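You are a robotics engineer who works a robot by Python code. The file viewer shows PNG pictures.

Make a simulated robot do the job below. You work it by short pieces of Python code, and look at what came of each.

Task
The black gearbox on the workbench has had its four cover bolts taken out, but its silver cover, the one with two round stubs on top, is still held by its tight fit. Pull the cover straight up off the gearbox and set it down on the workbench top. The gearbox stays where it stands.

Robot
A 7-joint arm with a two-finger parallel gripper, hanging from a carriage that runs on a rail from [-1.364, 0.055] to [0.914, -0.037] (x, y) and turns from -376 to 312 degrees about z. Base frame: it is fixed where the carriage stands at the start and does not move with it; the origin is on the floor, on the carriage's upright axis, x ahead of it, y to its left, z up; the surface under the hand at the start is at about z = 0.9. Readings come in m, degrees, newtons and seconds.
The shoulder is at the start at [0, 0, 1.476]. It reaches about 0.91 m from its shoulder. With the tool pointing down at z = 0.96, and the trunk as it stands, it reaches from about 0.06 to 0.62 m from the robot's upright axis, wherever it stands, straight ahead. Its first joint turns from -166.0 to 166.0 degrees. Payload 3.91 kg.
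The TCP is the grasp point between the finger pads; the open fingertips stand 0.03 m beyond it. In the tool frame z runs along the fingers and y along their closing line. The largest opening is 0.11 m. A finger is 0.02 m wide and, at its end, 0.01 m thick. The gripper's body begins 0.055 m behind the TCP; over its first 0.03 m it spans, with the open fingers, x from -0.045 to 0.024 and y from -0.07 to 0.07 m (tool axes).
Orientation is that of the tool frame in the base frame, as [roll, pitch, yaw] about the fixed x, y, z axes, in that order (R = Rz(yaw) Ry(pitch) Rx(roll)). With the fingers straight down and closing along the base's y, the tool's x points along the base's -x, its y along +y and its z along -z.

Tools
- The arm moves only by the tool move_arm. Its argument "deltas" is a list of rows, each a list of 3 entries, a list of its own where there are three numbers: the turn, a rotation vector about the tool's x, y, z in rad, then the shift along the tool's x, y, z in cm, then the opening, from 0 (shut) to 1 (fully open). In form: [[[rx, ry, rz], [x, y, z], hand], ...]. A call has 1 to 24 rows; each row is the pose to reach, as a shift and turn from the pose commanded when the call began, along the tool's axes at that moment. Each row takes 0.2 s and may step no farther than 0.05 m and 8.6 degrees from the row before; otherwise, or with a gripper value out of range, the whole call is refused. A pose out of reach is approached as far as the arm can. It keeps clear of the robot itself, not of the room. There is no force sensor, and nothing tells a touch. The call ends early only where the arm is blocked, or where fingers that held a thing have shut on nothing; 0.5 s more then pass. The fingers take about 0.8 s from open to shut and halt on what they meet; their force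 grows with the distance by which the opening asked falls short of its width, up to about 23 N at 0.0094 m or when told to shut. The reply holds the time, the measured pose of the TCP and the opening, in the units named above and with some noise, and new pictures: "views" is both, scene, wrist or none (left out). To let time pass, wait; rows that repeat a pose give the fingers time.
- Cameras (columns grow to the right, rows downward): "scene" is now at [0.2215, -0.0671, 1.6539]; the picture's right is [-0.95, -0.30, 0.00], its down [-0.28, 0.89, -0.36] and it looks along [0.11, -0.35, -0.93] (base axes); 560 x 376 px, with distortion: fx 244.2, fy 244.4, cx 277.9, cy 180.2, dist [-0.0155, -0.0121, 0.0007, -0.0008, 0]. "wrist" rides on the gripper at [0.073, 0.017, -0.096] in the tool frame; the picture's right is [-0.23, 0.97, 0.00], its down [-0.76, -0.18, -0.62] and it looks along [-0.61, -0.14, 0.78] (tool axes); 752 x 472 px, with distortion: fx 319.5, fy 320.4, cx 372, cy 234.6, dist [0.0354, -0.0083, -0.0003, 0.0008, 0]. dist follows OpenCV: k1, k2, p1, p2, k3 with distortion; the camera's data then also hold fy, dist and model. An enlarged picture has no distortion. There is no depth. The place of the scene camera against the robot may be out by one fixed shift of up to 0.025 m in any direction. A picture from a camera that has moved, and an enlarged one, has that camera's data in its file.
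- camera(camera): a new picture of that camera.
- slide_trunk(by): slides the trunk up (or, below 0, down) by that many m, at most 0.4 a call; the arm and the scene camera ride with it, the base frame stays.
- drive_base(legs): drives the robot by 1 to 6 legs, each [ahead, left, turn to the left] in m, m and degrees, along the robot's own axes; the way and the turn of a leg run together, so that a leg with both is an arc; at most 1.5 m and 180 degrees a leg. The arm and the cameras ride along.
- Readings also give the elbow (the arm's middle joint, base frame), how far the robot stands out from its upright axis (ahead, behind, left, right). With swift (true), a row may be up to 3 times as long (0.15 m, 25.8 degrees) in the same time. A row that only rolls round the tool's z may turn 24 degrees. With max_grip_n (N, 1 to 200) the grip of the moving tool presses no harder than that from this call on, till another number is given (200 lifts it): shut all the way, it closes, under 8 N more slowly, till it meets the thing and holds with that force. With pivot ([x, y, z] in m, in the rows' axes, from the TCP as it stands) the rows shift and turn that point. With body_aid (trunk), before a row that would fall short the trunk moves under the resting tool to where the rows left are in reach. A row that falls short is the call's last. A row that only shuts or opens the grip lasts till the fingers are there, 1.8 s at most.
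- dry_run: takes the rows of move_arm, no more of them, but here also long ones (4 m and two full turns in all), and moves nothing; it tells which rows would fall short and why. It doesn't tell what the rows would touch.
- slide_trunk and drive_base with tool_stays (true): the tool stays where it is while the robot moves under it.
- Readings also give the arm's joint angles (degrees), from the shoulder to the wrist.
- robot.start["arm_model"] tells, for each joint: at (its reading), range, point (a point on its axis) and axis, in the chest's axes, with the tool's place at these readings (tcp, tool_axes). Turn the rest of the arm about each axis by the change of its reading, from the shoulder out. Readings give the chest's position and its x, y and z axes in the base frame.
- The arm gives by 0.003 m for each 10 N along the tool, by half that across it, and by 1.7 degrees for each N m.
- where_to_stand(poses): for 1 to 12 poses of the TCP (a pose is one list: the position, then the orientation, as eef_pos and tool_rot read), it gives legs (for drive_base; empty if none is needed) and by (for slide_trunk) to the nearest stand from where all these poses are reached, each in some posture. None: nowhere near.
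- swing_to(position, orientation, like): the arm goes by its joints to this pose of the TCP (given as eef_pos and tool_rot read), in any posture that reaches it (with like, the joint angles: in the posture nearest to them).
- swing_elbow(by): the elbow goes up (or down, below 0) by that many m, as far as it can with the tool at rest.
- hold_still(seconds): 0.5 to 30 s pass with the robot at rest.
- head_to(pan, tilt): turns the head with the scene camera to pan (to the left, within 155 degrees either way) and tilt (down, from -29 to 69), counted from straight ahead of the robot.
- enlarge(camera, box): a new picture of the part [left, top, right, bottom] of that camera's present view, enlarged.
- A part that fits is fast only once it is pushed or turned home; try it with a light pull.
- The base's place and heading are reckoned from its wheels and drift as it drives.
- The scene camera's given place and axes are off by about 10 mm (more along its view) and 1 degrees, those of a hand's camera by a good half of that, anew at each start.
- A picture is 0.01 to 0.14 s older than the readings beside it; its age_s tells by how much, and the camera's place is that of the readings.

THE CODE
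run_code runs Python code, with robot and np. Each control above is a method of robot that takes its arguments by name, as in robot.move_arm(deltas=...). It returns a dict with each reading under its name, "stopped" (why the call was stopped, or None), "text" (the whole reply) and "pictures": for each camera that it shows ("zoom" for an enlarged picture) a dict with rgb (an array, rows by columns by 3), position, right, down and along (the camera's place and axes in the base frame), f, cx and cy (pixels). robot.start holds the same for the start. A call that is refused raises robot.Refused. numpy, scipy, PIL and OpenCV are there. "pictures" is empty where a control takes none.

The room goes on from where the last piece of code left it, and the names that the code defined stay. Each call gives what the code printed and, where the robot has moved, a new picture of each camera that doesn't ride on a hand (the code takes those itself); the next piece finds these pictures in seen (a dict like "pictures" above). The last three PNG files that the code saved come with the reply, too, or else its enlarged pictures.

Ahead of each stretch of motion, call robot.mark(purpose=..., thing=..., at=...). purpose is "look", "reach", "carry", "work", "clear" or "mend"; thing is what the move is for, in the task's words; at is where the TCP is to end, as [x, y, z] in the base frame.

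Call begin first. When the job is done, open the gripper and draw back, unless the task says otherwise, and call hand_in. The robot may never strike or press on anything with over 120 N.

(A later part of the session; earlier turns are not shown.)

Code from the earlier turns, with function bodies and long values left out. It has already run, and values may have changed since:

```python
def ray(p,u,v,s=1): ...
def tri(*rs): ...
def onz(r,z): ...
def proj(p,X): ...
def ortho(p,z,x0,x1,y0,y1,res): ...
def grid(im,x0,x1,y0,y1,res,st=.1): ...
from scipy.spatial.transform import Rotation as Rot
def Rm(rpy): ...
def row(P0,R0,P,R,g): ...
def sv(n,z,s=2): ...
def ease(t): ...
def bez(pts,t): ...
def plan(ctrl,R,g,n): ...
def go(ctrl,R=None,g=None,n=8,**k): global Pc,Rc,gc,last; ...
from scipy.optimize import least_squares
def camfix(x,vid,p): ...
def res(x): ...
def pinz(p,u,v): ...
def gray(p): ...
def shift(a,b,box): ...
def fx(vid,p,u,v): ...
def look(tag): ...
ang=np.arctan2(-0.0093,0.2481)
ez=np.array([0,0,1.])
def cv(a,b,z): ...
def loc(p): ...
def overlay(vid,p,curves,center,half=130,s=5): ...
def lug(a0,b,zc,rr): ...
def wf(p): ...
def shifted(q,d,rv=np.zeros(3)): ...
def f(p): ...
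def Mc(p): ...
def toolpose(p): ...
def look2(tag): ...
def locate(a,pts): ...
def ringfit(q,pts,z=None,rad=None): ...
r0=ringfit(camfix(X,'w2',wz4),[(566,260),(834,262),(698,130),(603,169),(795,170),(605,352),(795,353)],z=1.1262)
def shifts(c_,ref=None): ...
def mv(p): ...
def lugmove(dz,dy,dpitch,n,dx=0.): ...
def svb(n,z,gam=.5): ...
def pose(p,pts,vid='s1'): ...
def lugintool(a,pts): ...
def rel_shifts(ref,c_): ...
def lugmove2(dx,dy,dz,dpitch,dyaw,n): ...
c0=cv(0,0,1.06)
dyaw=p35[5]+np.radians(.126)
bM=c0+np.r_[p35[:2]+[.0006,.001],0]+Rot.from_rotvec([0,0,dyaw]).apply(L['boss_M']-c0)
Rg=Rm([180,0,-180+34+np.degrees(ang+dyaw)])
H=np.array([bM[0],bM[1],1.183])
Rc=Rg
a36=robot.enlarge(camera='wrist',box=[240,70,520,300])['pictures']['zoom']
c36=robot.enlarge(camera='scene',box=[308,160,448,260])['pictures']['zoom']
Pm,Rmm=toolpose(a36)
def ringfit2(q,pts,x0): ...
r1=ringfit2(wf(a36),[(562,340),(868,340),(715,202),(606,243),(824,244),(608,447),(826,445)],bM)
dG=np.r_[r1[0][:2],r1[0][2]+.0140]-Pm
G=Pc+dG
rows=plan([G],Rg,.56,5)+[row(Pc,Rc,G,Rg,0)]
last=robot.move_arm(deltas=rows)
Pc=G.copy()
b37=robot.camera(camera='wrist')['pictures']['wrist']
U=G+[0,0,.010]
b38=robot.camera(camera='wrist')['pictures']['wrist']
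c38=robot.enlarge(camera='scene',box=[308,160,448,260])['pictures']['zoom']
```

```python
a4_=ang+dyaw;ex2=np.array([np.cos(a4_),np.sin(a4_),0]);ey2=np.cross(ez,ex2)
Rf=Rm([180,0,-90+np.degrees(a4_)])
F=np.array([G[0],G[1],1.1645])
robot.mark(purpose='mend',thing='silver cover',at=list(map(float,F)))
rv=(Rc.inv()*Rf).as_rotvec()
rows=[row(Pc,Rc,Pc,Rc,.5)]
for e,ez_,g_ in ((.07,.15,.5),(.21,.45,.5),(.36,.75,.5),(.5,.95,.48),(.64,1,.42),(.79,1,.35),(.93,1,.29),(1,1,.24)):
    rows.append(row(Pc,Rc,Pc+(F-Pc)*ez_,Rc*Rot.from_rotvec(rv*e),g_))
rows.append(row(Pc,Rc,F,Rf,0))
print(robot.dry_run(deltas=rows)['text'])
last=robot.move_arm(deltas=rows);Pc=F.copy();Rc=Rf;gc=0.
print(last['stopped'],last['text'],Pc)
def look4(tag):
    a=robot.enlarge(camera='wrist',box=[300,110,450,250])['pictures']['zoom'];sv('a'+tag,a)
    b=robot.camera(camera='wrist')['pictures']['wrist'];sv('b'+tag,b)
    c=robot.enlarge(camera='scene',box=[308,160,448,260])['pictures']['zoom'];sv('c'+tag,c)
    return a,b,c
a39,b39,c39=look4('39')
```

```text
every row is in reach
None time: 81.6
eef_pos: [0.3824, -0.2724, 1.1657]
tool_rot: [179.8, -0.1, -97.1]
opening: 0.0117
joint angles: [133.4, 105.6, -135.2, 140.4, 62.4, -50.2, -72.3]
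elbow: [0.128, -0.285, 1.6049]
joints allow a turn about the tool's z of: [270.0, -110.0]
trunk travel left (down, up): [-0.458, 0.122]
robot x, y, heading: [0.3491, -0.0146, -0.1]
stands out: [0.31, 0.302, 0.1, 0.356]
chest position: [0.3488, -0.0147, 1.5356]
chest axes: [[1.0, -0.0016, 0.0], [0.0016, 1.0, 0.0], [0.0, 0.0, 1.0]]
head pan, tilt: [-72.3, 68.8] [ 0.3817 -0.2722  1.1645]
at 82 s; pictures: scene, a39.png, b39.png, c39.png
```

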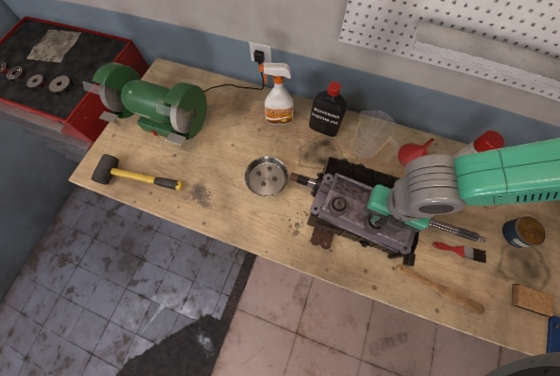

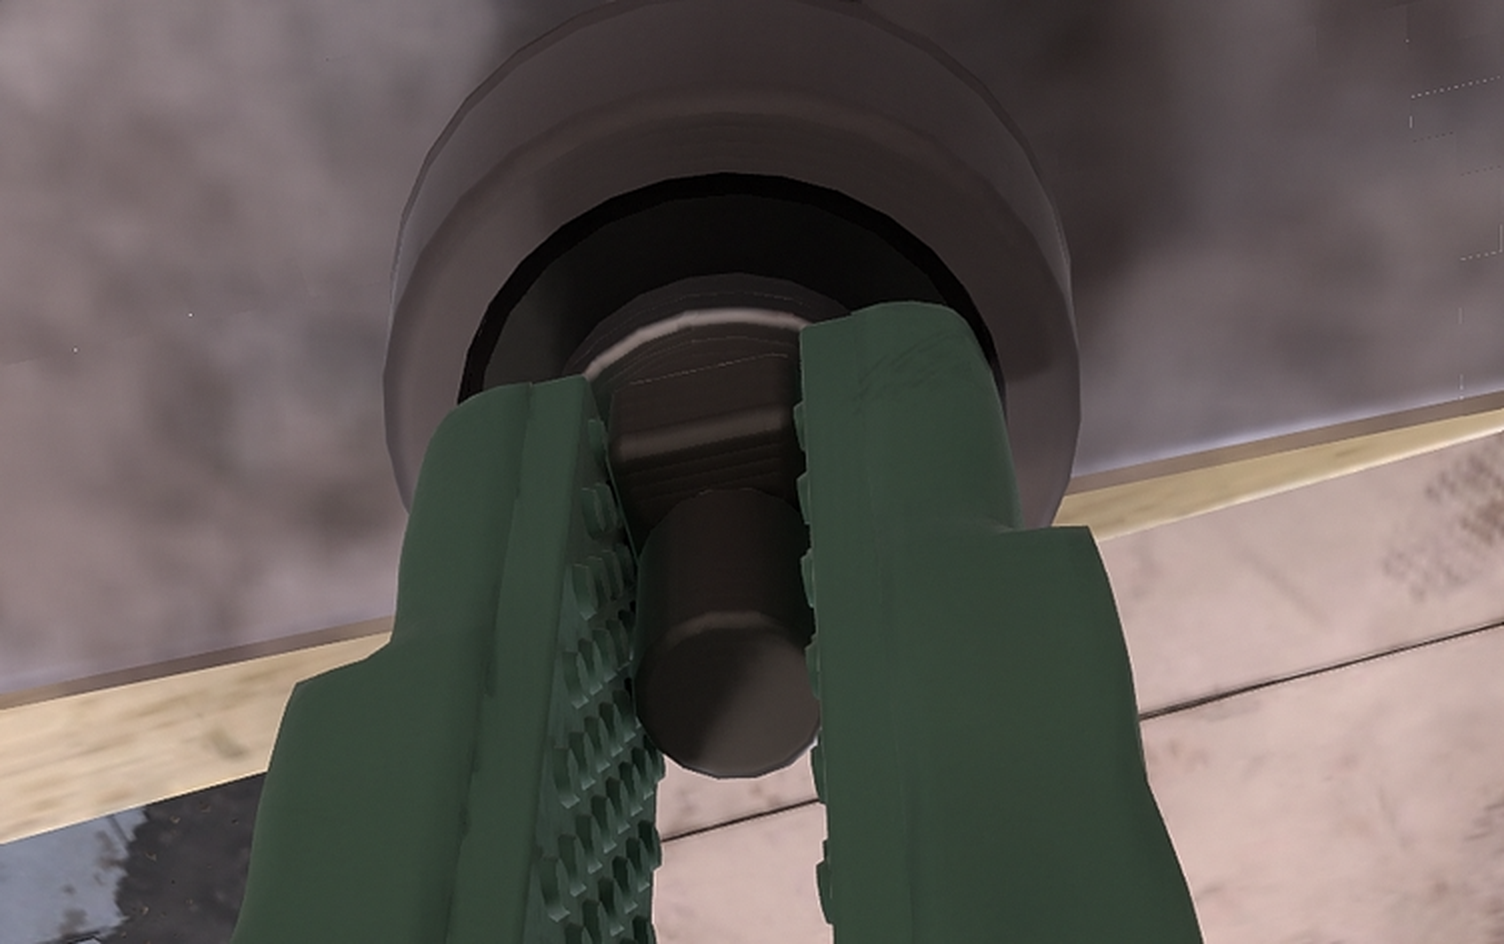

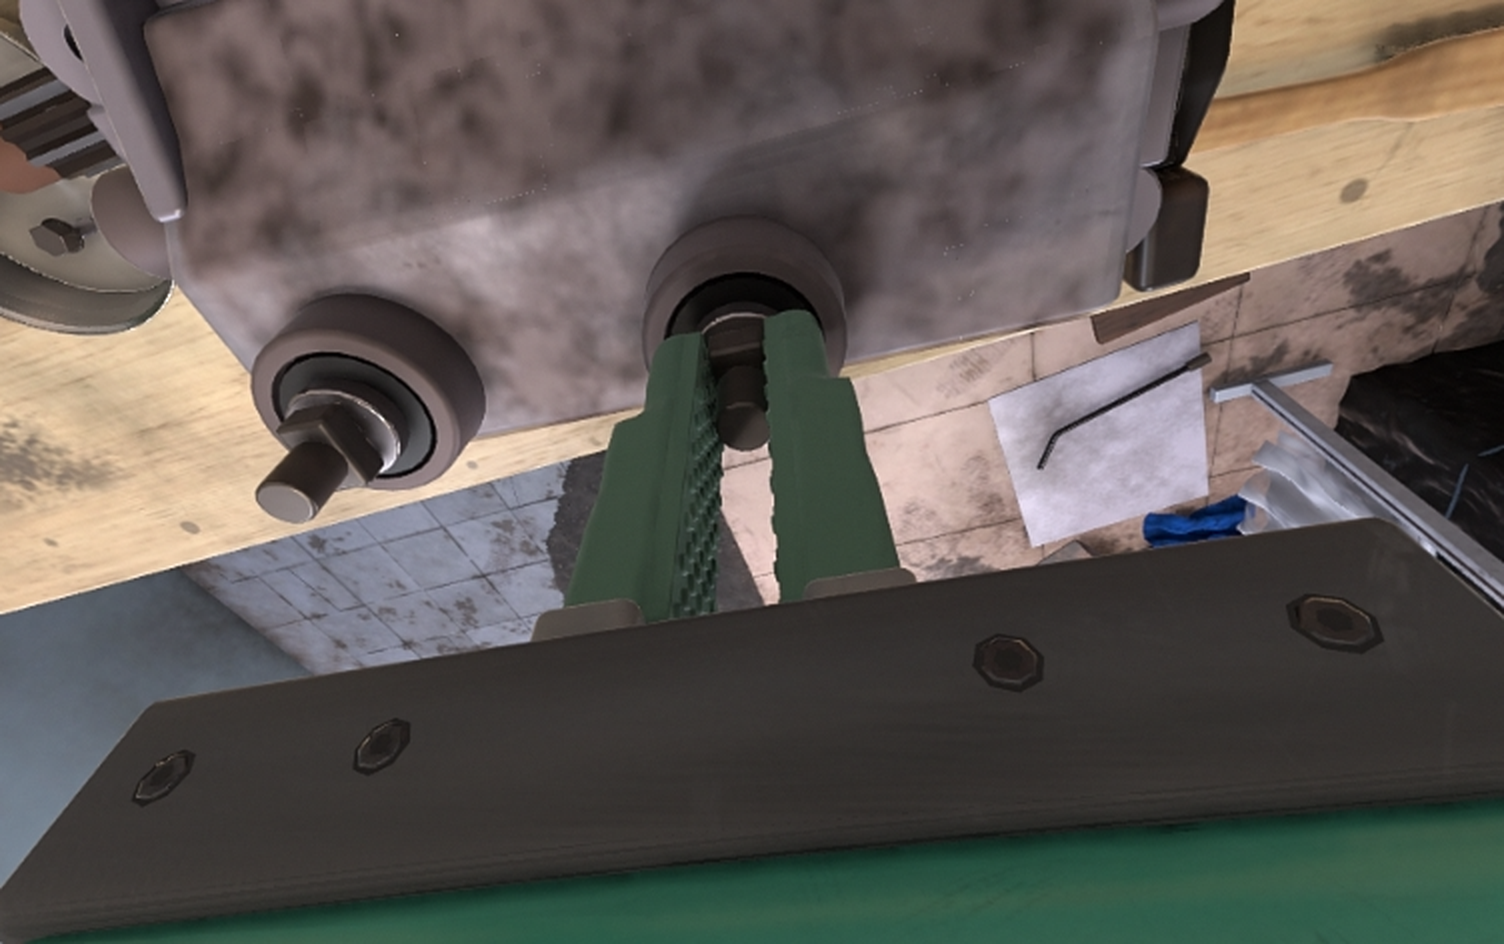

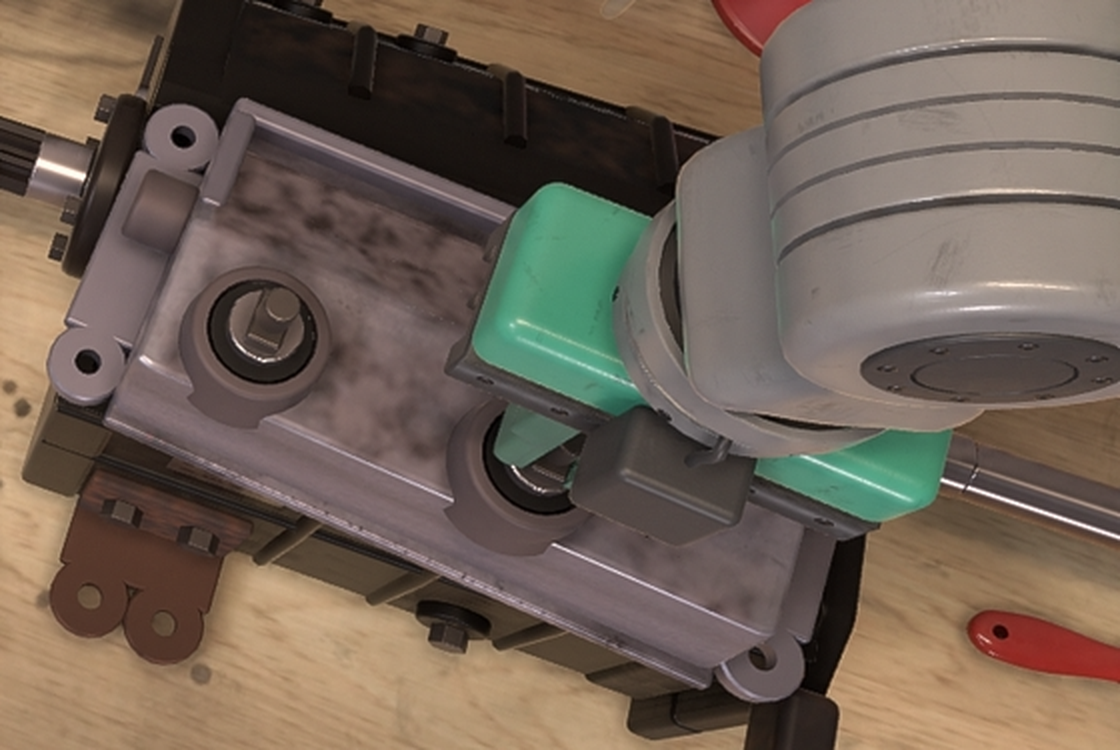

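```python
U=Pc+[0,0,.008]
robot.mark(purpose='work',thing='silver cover',at=list(map(float,U)))
r=go([U],n=6);print(Pc)
a40,b40,c40=look4('40');print(toolpose(a39)[0],toolpose(a40)[0])
for b in ([50,320,130,410],[140,95,225,170],[175,260,335,420],[715,625,810,705],[415,615,490,660],[400,15,460,60]):print(shift(c39,c40,b))
print(shift(a39,a40,[480,120,960,290]),shift(b39,b40,[240,280,490,530]),shift(b39,b40,[300,0,1000,180]))
```

```text
None time: 83.0
eef_pos: [0.3817, -0.271, 1.1701]
tool_rot: [179.6, 0.0, -97.3]
opening: 0.0118
joint angles: [133.4, 106.3, -134.8, 140.7, 63.2, -50.2, -72.4]
elbow: [0.1262, -0.2854, 1.6085]
joints allow a turn about the tool's z of: [270.0, -110.0]
trunk travel left (down, up): [-0.458, 0.122]
robot x, y, heading: [0.3491, -0.0146, -0.1]
stands out: [0.31, 0.301, 0.1, 0.356]
chest position: [0.3488, -0.0145, 1.5356]
chest axes: [[1.0, -0.0016, 0.0], [0.0016, 1.0, 0.0003], [0.0, -0.0003, 1.0]]
head pan, tilt: [-72.3, 68.8]
[ 0.3817 -0.2722  1.1725]
[ 0.3811 -0.2719  1.1663] [ 0.3786 -0.2711  1.1687]
[1.6162 1.6602]
[1.8148 1.848 ]
[1.52   0.1938]
[5.0086 2.2815]
[ 0.2365 -0.4975]
[ 0.1094 -0.268 ]
[ 0.8997 -0.131 ] [ 1.3171 -1.4668] [2.0994 0.3767]
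at 83 s; pictures: scene, a40.png, b40.png, c40.png
```

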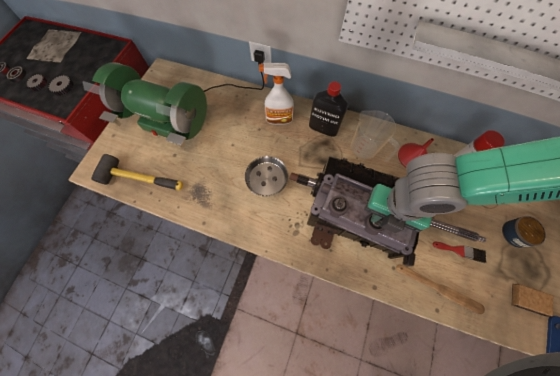

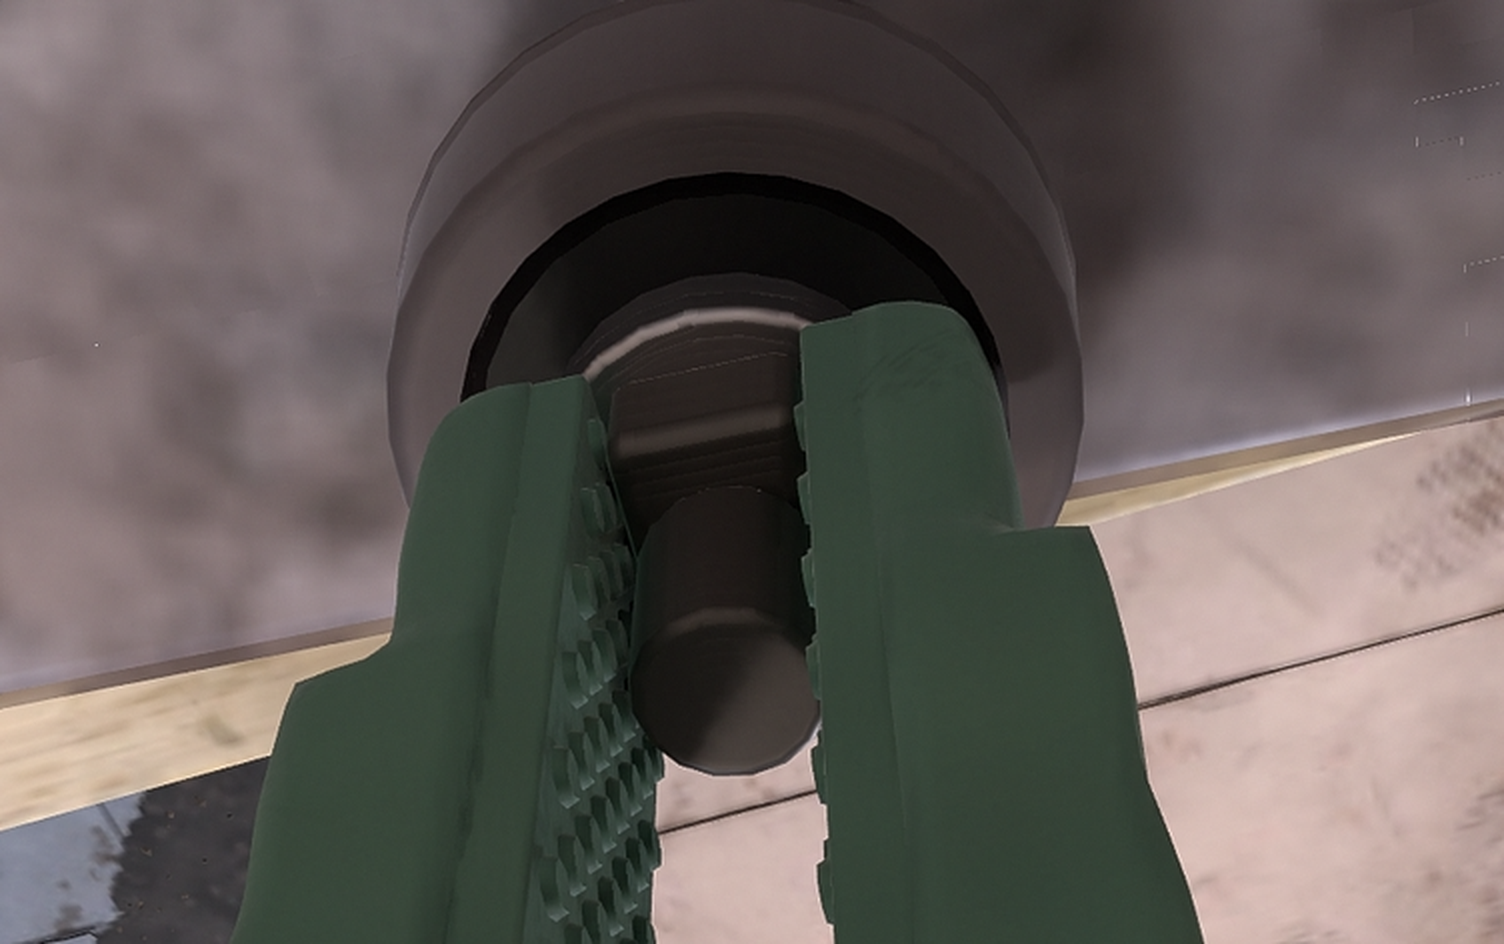

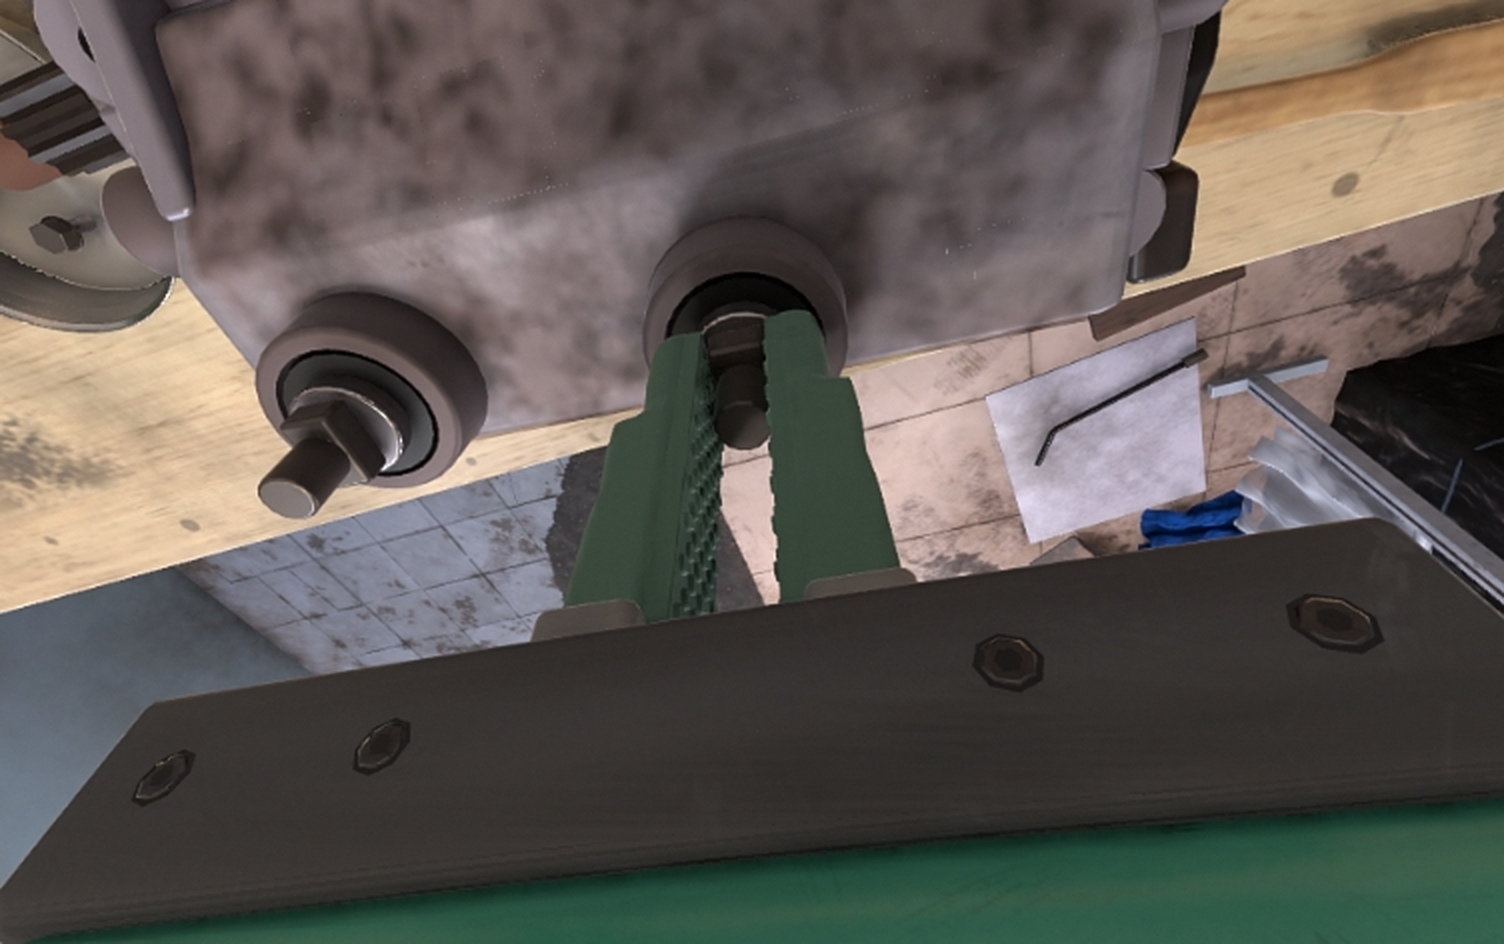

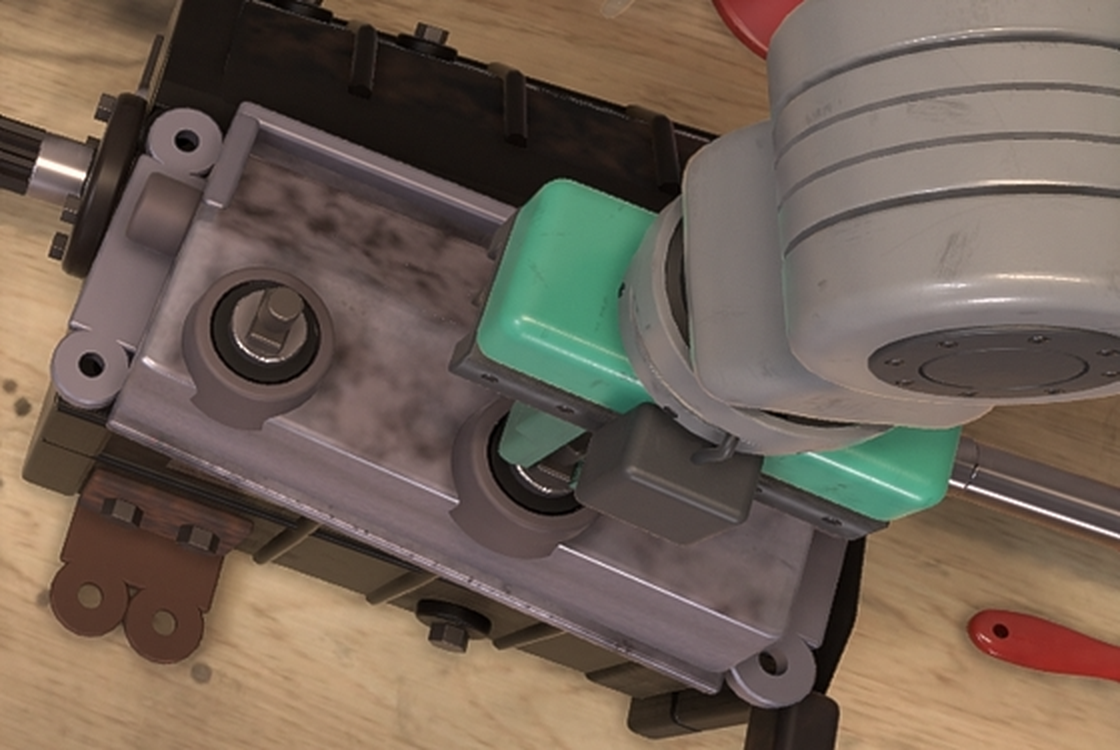

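```python
U=Pc+[0,0,.008]
robot.mark(purpose='work',thing='silver cover',at=list(map(float,U)))
r=go([U],n=6);print(Pc)
a41,b41,c41=look4('41');print(toolpose(a41)[0])
for b in ([50,320,130,410],[140,95,225,170],[175,260,335,420],[715,625,810,705],[415,615,490,660],[400,15,460,60]):print(shift(c39,c41,b))
print(shift(a39,a41,[480,120,960,290]),shift(b39,b41,[240,280,490,530]),shift(b39,b41,[300,0,1000,180]))
```

```text
None time: 84.8
eef_pos: [0.3823, -0.2717, 1.1788]
tool_rot: [179.6, 0.1, -97.3]
opening: 0.0118
joint angles: [136.5, 105.1, -131.2, 141.6, 65.4, -53.6, -75.1]
elbow: [0.1107, -0.2723, 1.6039]
joints allow a turn about the tool's z of: [270.0, -80.0]
trunk travel left (down, up): [-0.458, 0.122]
robot x, y, heading: [0.3491, -0.0146, -0.1]
stands out: [0.31, 0.315, 0.1, 0.356]
chest position: [0.3487, -0.0144, 1.5359]
chest axes: [[1.0, -0.0016, -0.0001], [0.0016, 1.0, 0.0005], [0.0001, -0.0005, 1.0]]
head pan, tilt: [-72.3, 68.8]
[ 0.3817 -0.2722  1.1805]
[ 0.3817 -0.2712  1.1809]
[-0.8335  5.0814]
[-1.0742  8.7948]
[ 2.9914 -3.7886]
[9.0853 9.1293]
[-0.0301 -0.6608]
[-0.1537 -0.2924]
[3.8246 3.3075] [ 3.4364 -3.718 ] [12.322   8.4648]
at 85 s; pictures: scene, a41.png, b41.png, c41.png
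```

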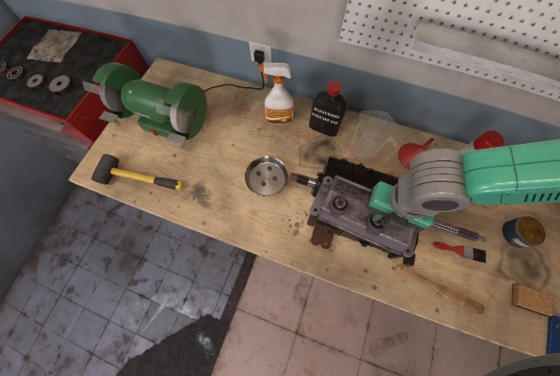

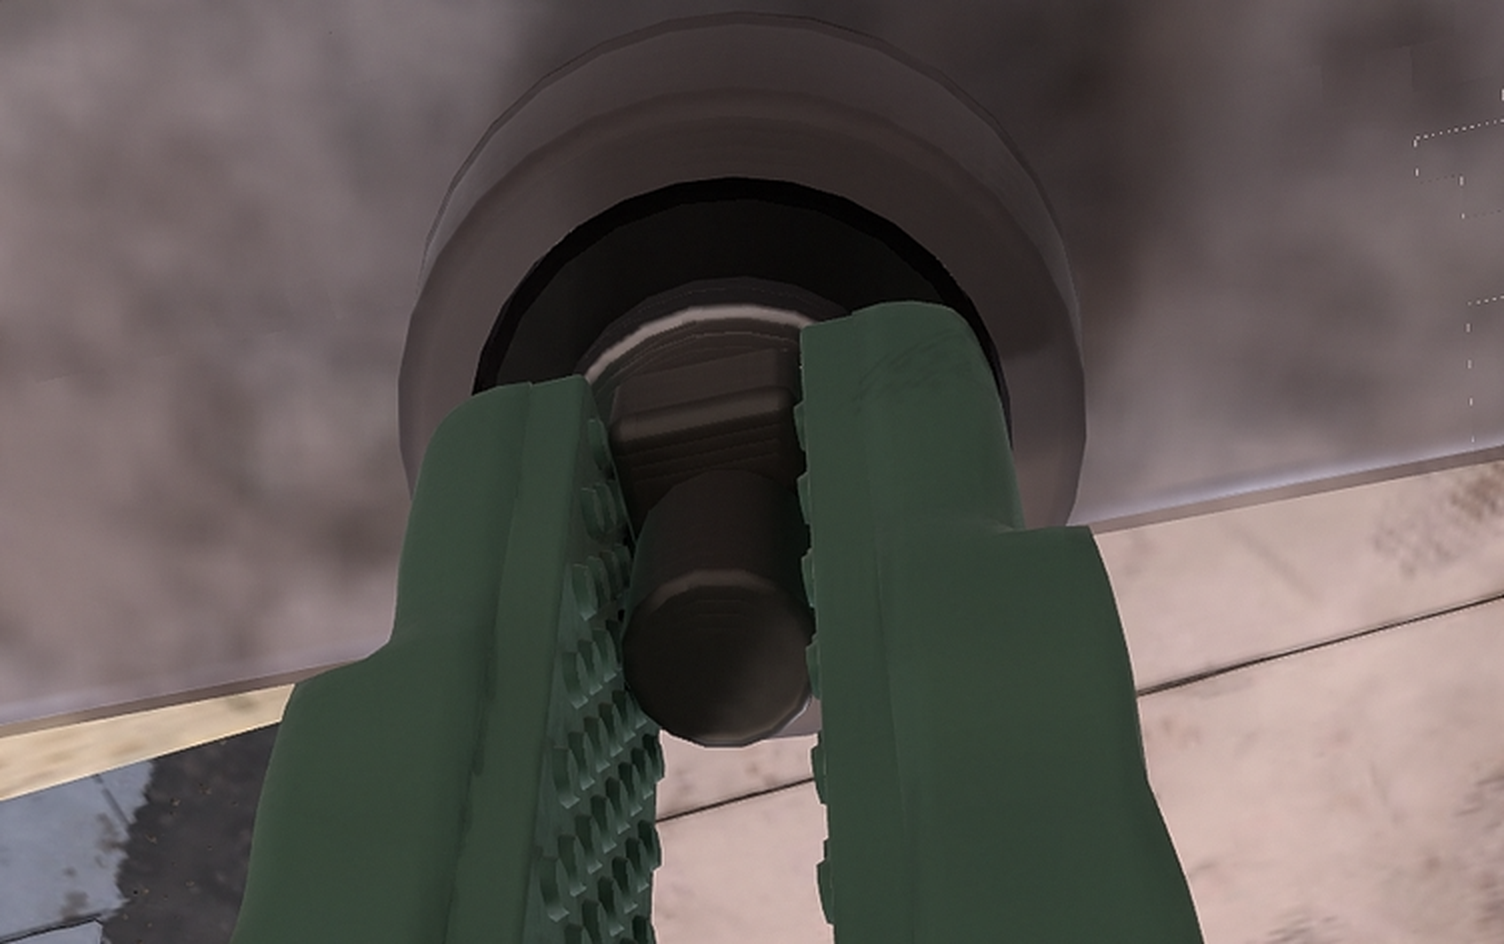

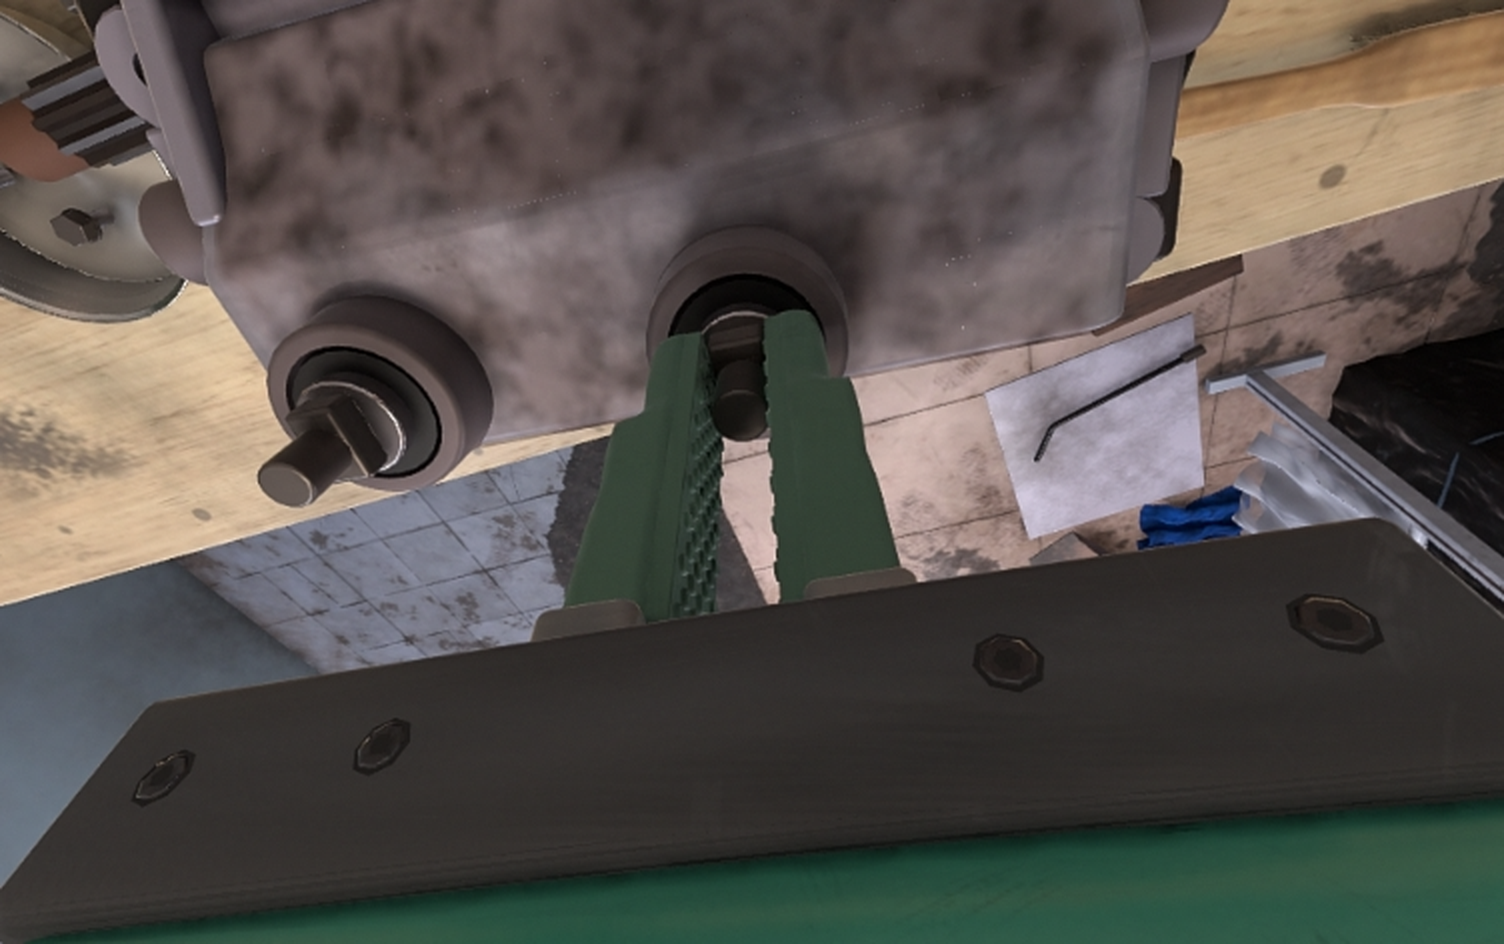

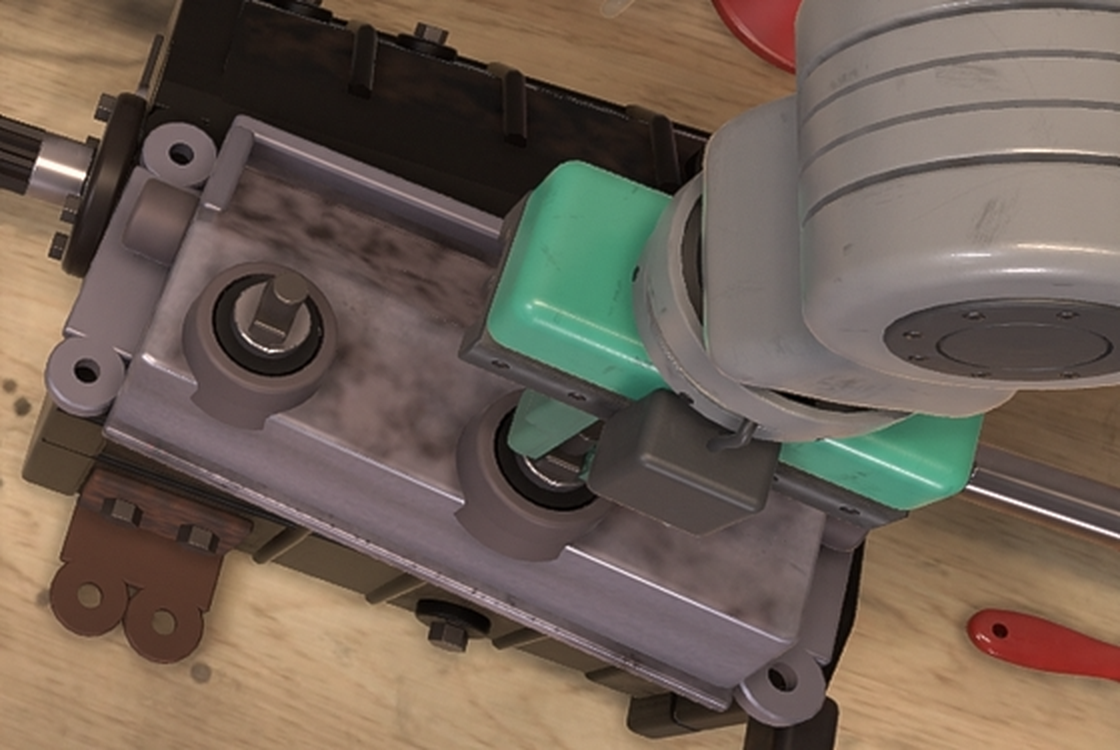

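```python
p41=pose(c41,[('ear_far_L',182,153),('ear_near_L',86,371),('ear_near_R',783,679),('pin_L',289,287),('boss_L',268,324)])
def cpt(p,a,b,z): return c0+p[:3]+Rot.from_rotvec(p[3:]).apply(cv(a,b,z)-c0)+[.0006,.001,.0014]
print(cpt(p41,.11,-.07,1.058),cpt(p41,-.11,-.07,1.058))
pv=cpt(p41,0,-.07,1.058)
def arc(pv,axis,angle,lift,n):
    out=[]
    for i in range(1,n+1):
        e=ease(i/n);Rr=Rot.from_rotvec(axis*angle*e)
        out.append((pv+Rr.apply(Pc-pv)+np.array(lift)*e,Rr*Rc,gc))
    return out
ps=arc(pv,ex2,np.radians(17),[0,0,0],9)
rows=[row(Pc,Rc,*p) for p in ps];d=robot.dry_run(deltas=rows)['text'];print(d)
if d.startswith('every'):
    robot.mark(purpose='work',thing='silver cover',at=list(map(float,ps[-1][0])))
    last=robot.move_arm(deltas=rows);Pc,Rc=ps[-1][:2];print(last['stopped'],last['text'],Pc)
    a42,b42,c42=look4('42')
    print(shift(a41,a42,[480,120,960,290]),shift(b41,b42,[240,280,490,530]),shift(b41,b42,[300,40,1000,180]))
```

```text
move [0.0027 0.0225 0.0095] rot deg [ 6.1482  0.9357 -5.678 ] 0.9775643680183066
[ 0.4964 -0.383   1.0587] [ 0.2785 -0.3533  1.0644]
every row is in reach
None time: 87.1
eef_pos: [0.3772, -0.3107, 1.2027]
tool_rot: [179.9, 16.8, -97.1]
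opening: 0.0118
joint angles: [138.4, 104.0, -123.6, 126.6, 100.9, -58.3, -107.2]
elbow: [0.1067, -0.271, 1.602]
joints allow a turn about the tool's z of: [140.0, -60.0]
trunk travel left (down, up): [-0.458, 0.122]
robot x, y, heading: [0.3491, -0.0145, -0.1]
stands out: [0.31, 0.322, 0.1, 0.423]
chest position: [0.3485, -0.0141, 1.5356]
chest axes: [[1.0, -0.0016, -0.0002], [0.0016, 1.0, 0.0004], [0.0002, -0.0004, 1.0]]
head pan, tilt: [-72.3, 68.8] [ 0.3769 -0.3108  1.2029]
[-0.3148 -1.6452] [ 0.8869 -1.547 ] [ 1.0899 -0.1069]
at 87 s; pictures: scene, a42.png, b42.png, c42.png
```

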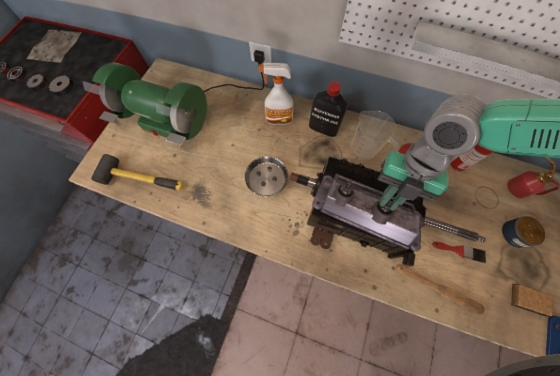

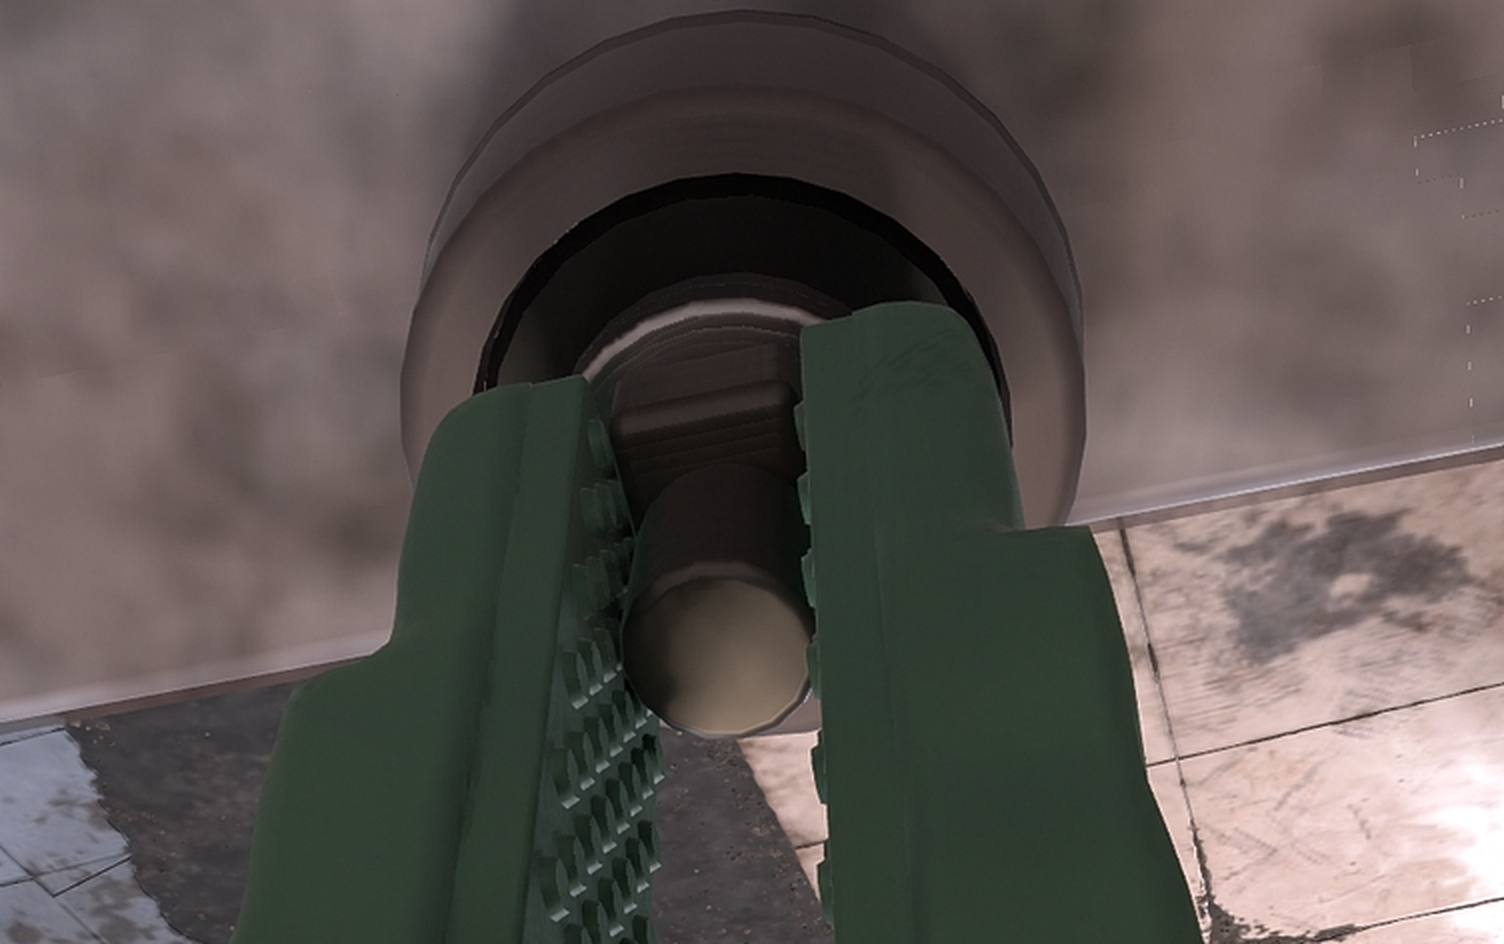

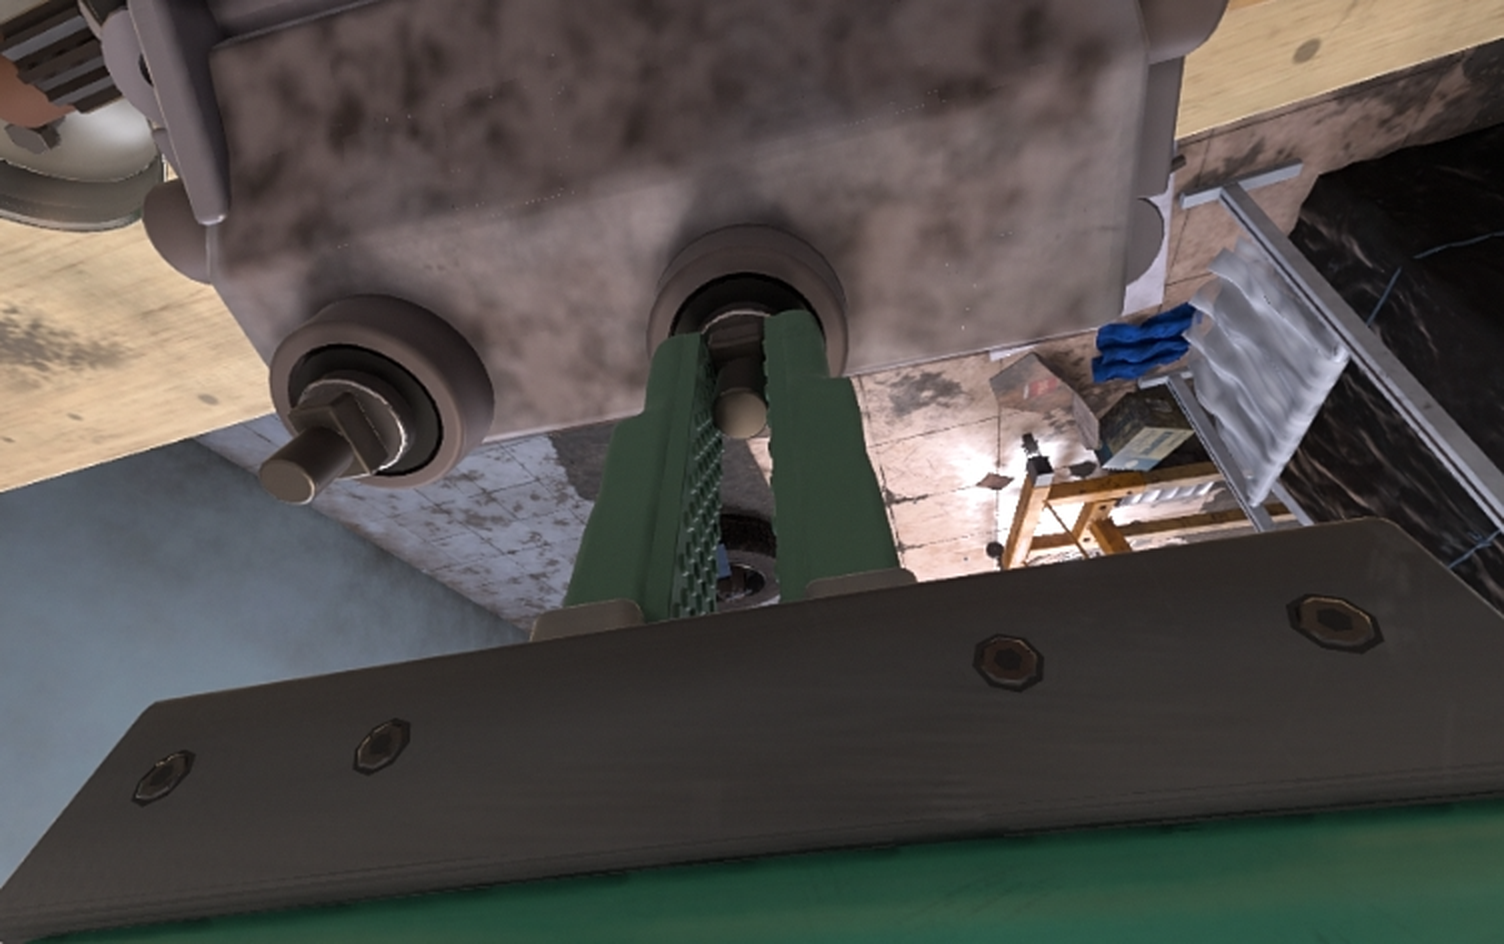

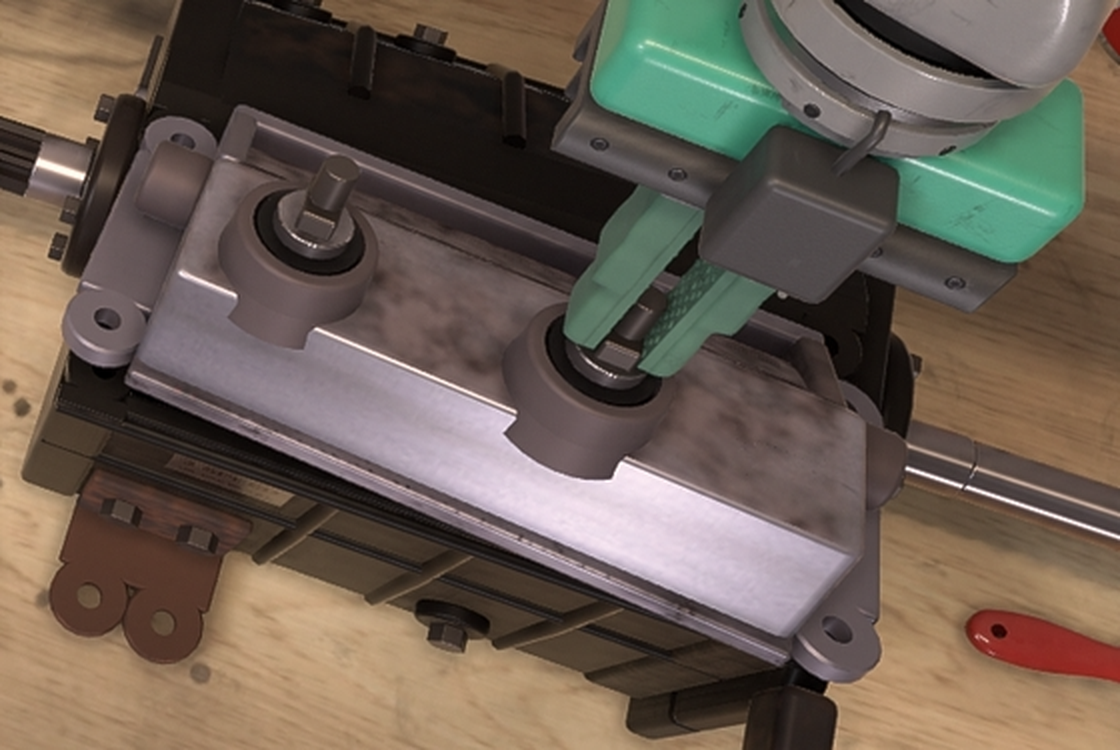

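```python
import inspect
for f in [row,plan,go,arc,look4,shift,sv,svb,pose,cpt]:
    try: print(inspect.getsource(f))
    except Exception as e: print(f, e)
print(Pc,Rc,gc,pv,ex2,ey2)
r=look4('c0')
print(type(r))
```

```text
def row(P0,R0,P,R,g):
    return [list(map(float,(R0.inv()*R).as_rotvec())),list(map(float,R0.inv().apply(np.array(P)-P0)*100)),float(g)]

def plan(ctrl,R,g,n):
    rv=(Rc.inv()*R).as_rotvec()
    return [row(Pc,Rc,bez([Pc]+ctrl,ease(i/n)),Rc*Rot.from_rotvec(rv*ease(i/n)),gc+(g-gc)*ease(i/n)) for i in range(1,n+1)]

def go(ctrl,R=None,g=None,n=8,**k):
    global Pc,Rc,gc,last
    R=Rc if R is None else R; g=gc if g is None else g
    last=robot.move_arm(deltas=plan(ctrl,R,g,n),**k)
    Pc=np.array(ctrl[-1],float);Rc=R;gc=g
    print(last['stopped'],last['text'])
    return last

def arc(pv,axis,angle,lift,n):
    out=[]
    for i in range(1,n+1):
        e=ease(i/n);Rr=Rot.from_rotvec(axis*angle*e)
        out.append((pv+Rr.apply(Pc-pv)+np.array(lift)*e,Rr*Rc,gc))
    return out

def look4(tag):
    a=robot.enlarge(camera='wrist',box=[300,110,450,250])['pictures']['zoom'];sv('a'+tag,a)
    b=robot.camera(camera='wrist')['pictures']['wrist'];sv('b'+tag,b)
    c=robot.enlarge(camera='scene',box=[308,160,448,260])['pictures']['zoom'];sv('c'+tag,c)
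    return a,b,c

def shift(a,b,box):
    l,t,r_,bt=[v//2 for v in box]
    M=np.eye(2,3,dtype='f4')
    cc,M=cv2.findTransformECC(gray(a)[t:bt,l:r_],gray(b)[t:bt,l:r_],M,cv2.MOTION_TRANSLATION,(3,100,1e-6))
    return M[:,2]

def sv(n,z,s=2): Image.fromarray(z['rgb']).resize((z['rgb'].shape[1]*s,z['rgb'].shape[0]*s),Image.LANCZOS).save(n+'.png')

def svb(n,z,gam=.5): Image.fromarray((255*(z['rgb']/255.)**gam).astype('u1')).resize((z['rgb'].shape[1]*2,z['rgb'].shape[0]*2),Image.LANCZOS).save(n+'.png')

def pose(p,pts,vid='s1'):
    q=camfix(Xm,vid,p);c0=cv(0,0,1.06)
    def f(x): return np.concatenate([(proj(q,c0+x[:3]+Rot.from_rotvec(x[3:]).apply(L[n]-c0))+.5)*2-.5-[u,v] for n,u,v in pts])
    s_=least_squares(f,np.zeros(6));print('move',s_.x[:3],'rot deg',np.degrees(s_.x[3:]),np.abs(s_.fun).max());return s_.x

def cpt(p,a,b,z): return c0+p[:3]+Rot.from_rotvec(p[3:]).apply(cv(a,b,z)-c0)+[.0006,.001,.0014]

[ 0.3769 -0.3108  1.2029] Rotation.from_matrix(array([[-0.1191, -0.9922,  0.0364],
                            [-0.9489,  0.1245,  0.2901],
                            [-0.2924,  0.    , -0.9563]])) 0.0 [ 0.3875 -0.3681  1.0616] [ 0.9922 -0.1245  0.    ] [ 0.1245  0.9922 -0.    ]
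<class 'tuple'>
at 87 s; pictures: ac0.png, bc0.png, cc0.png
```

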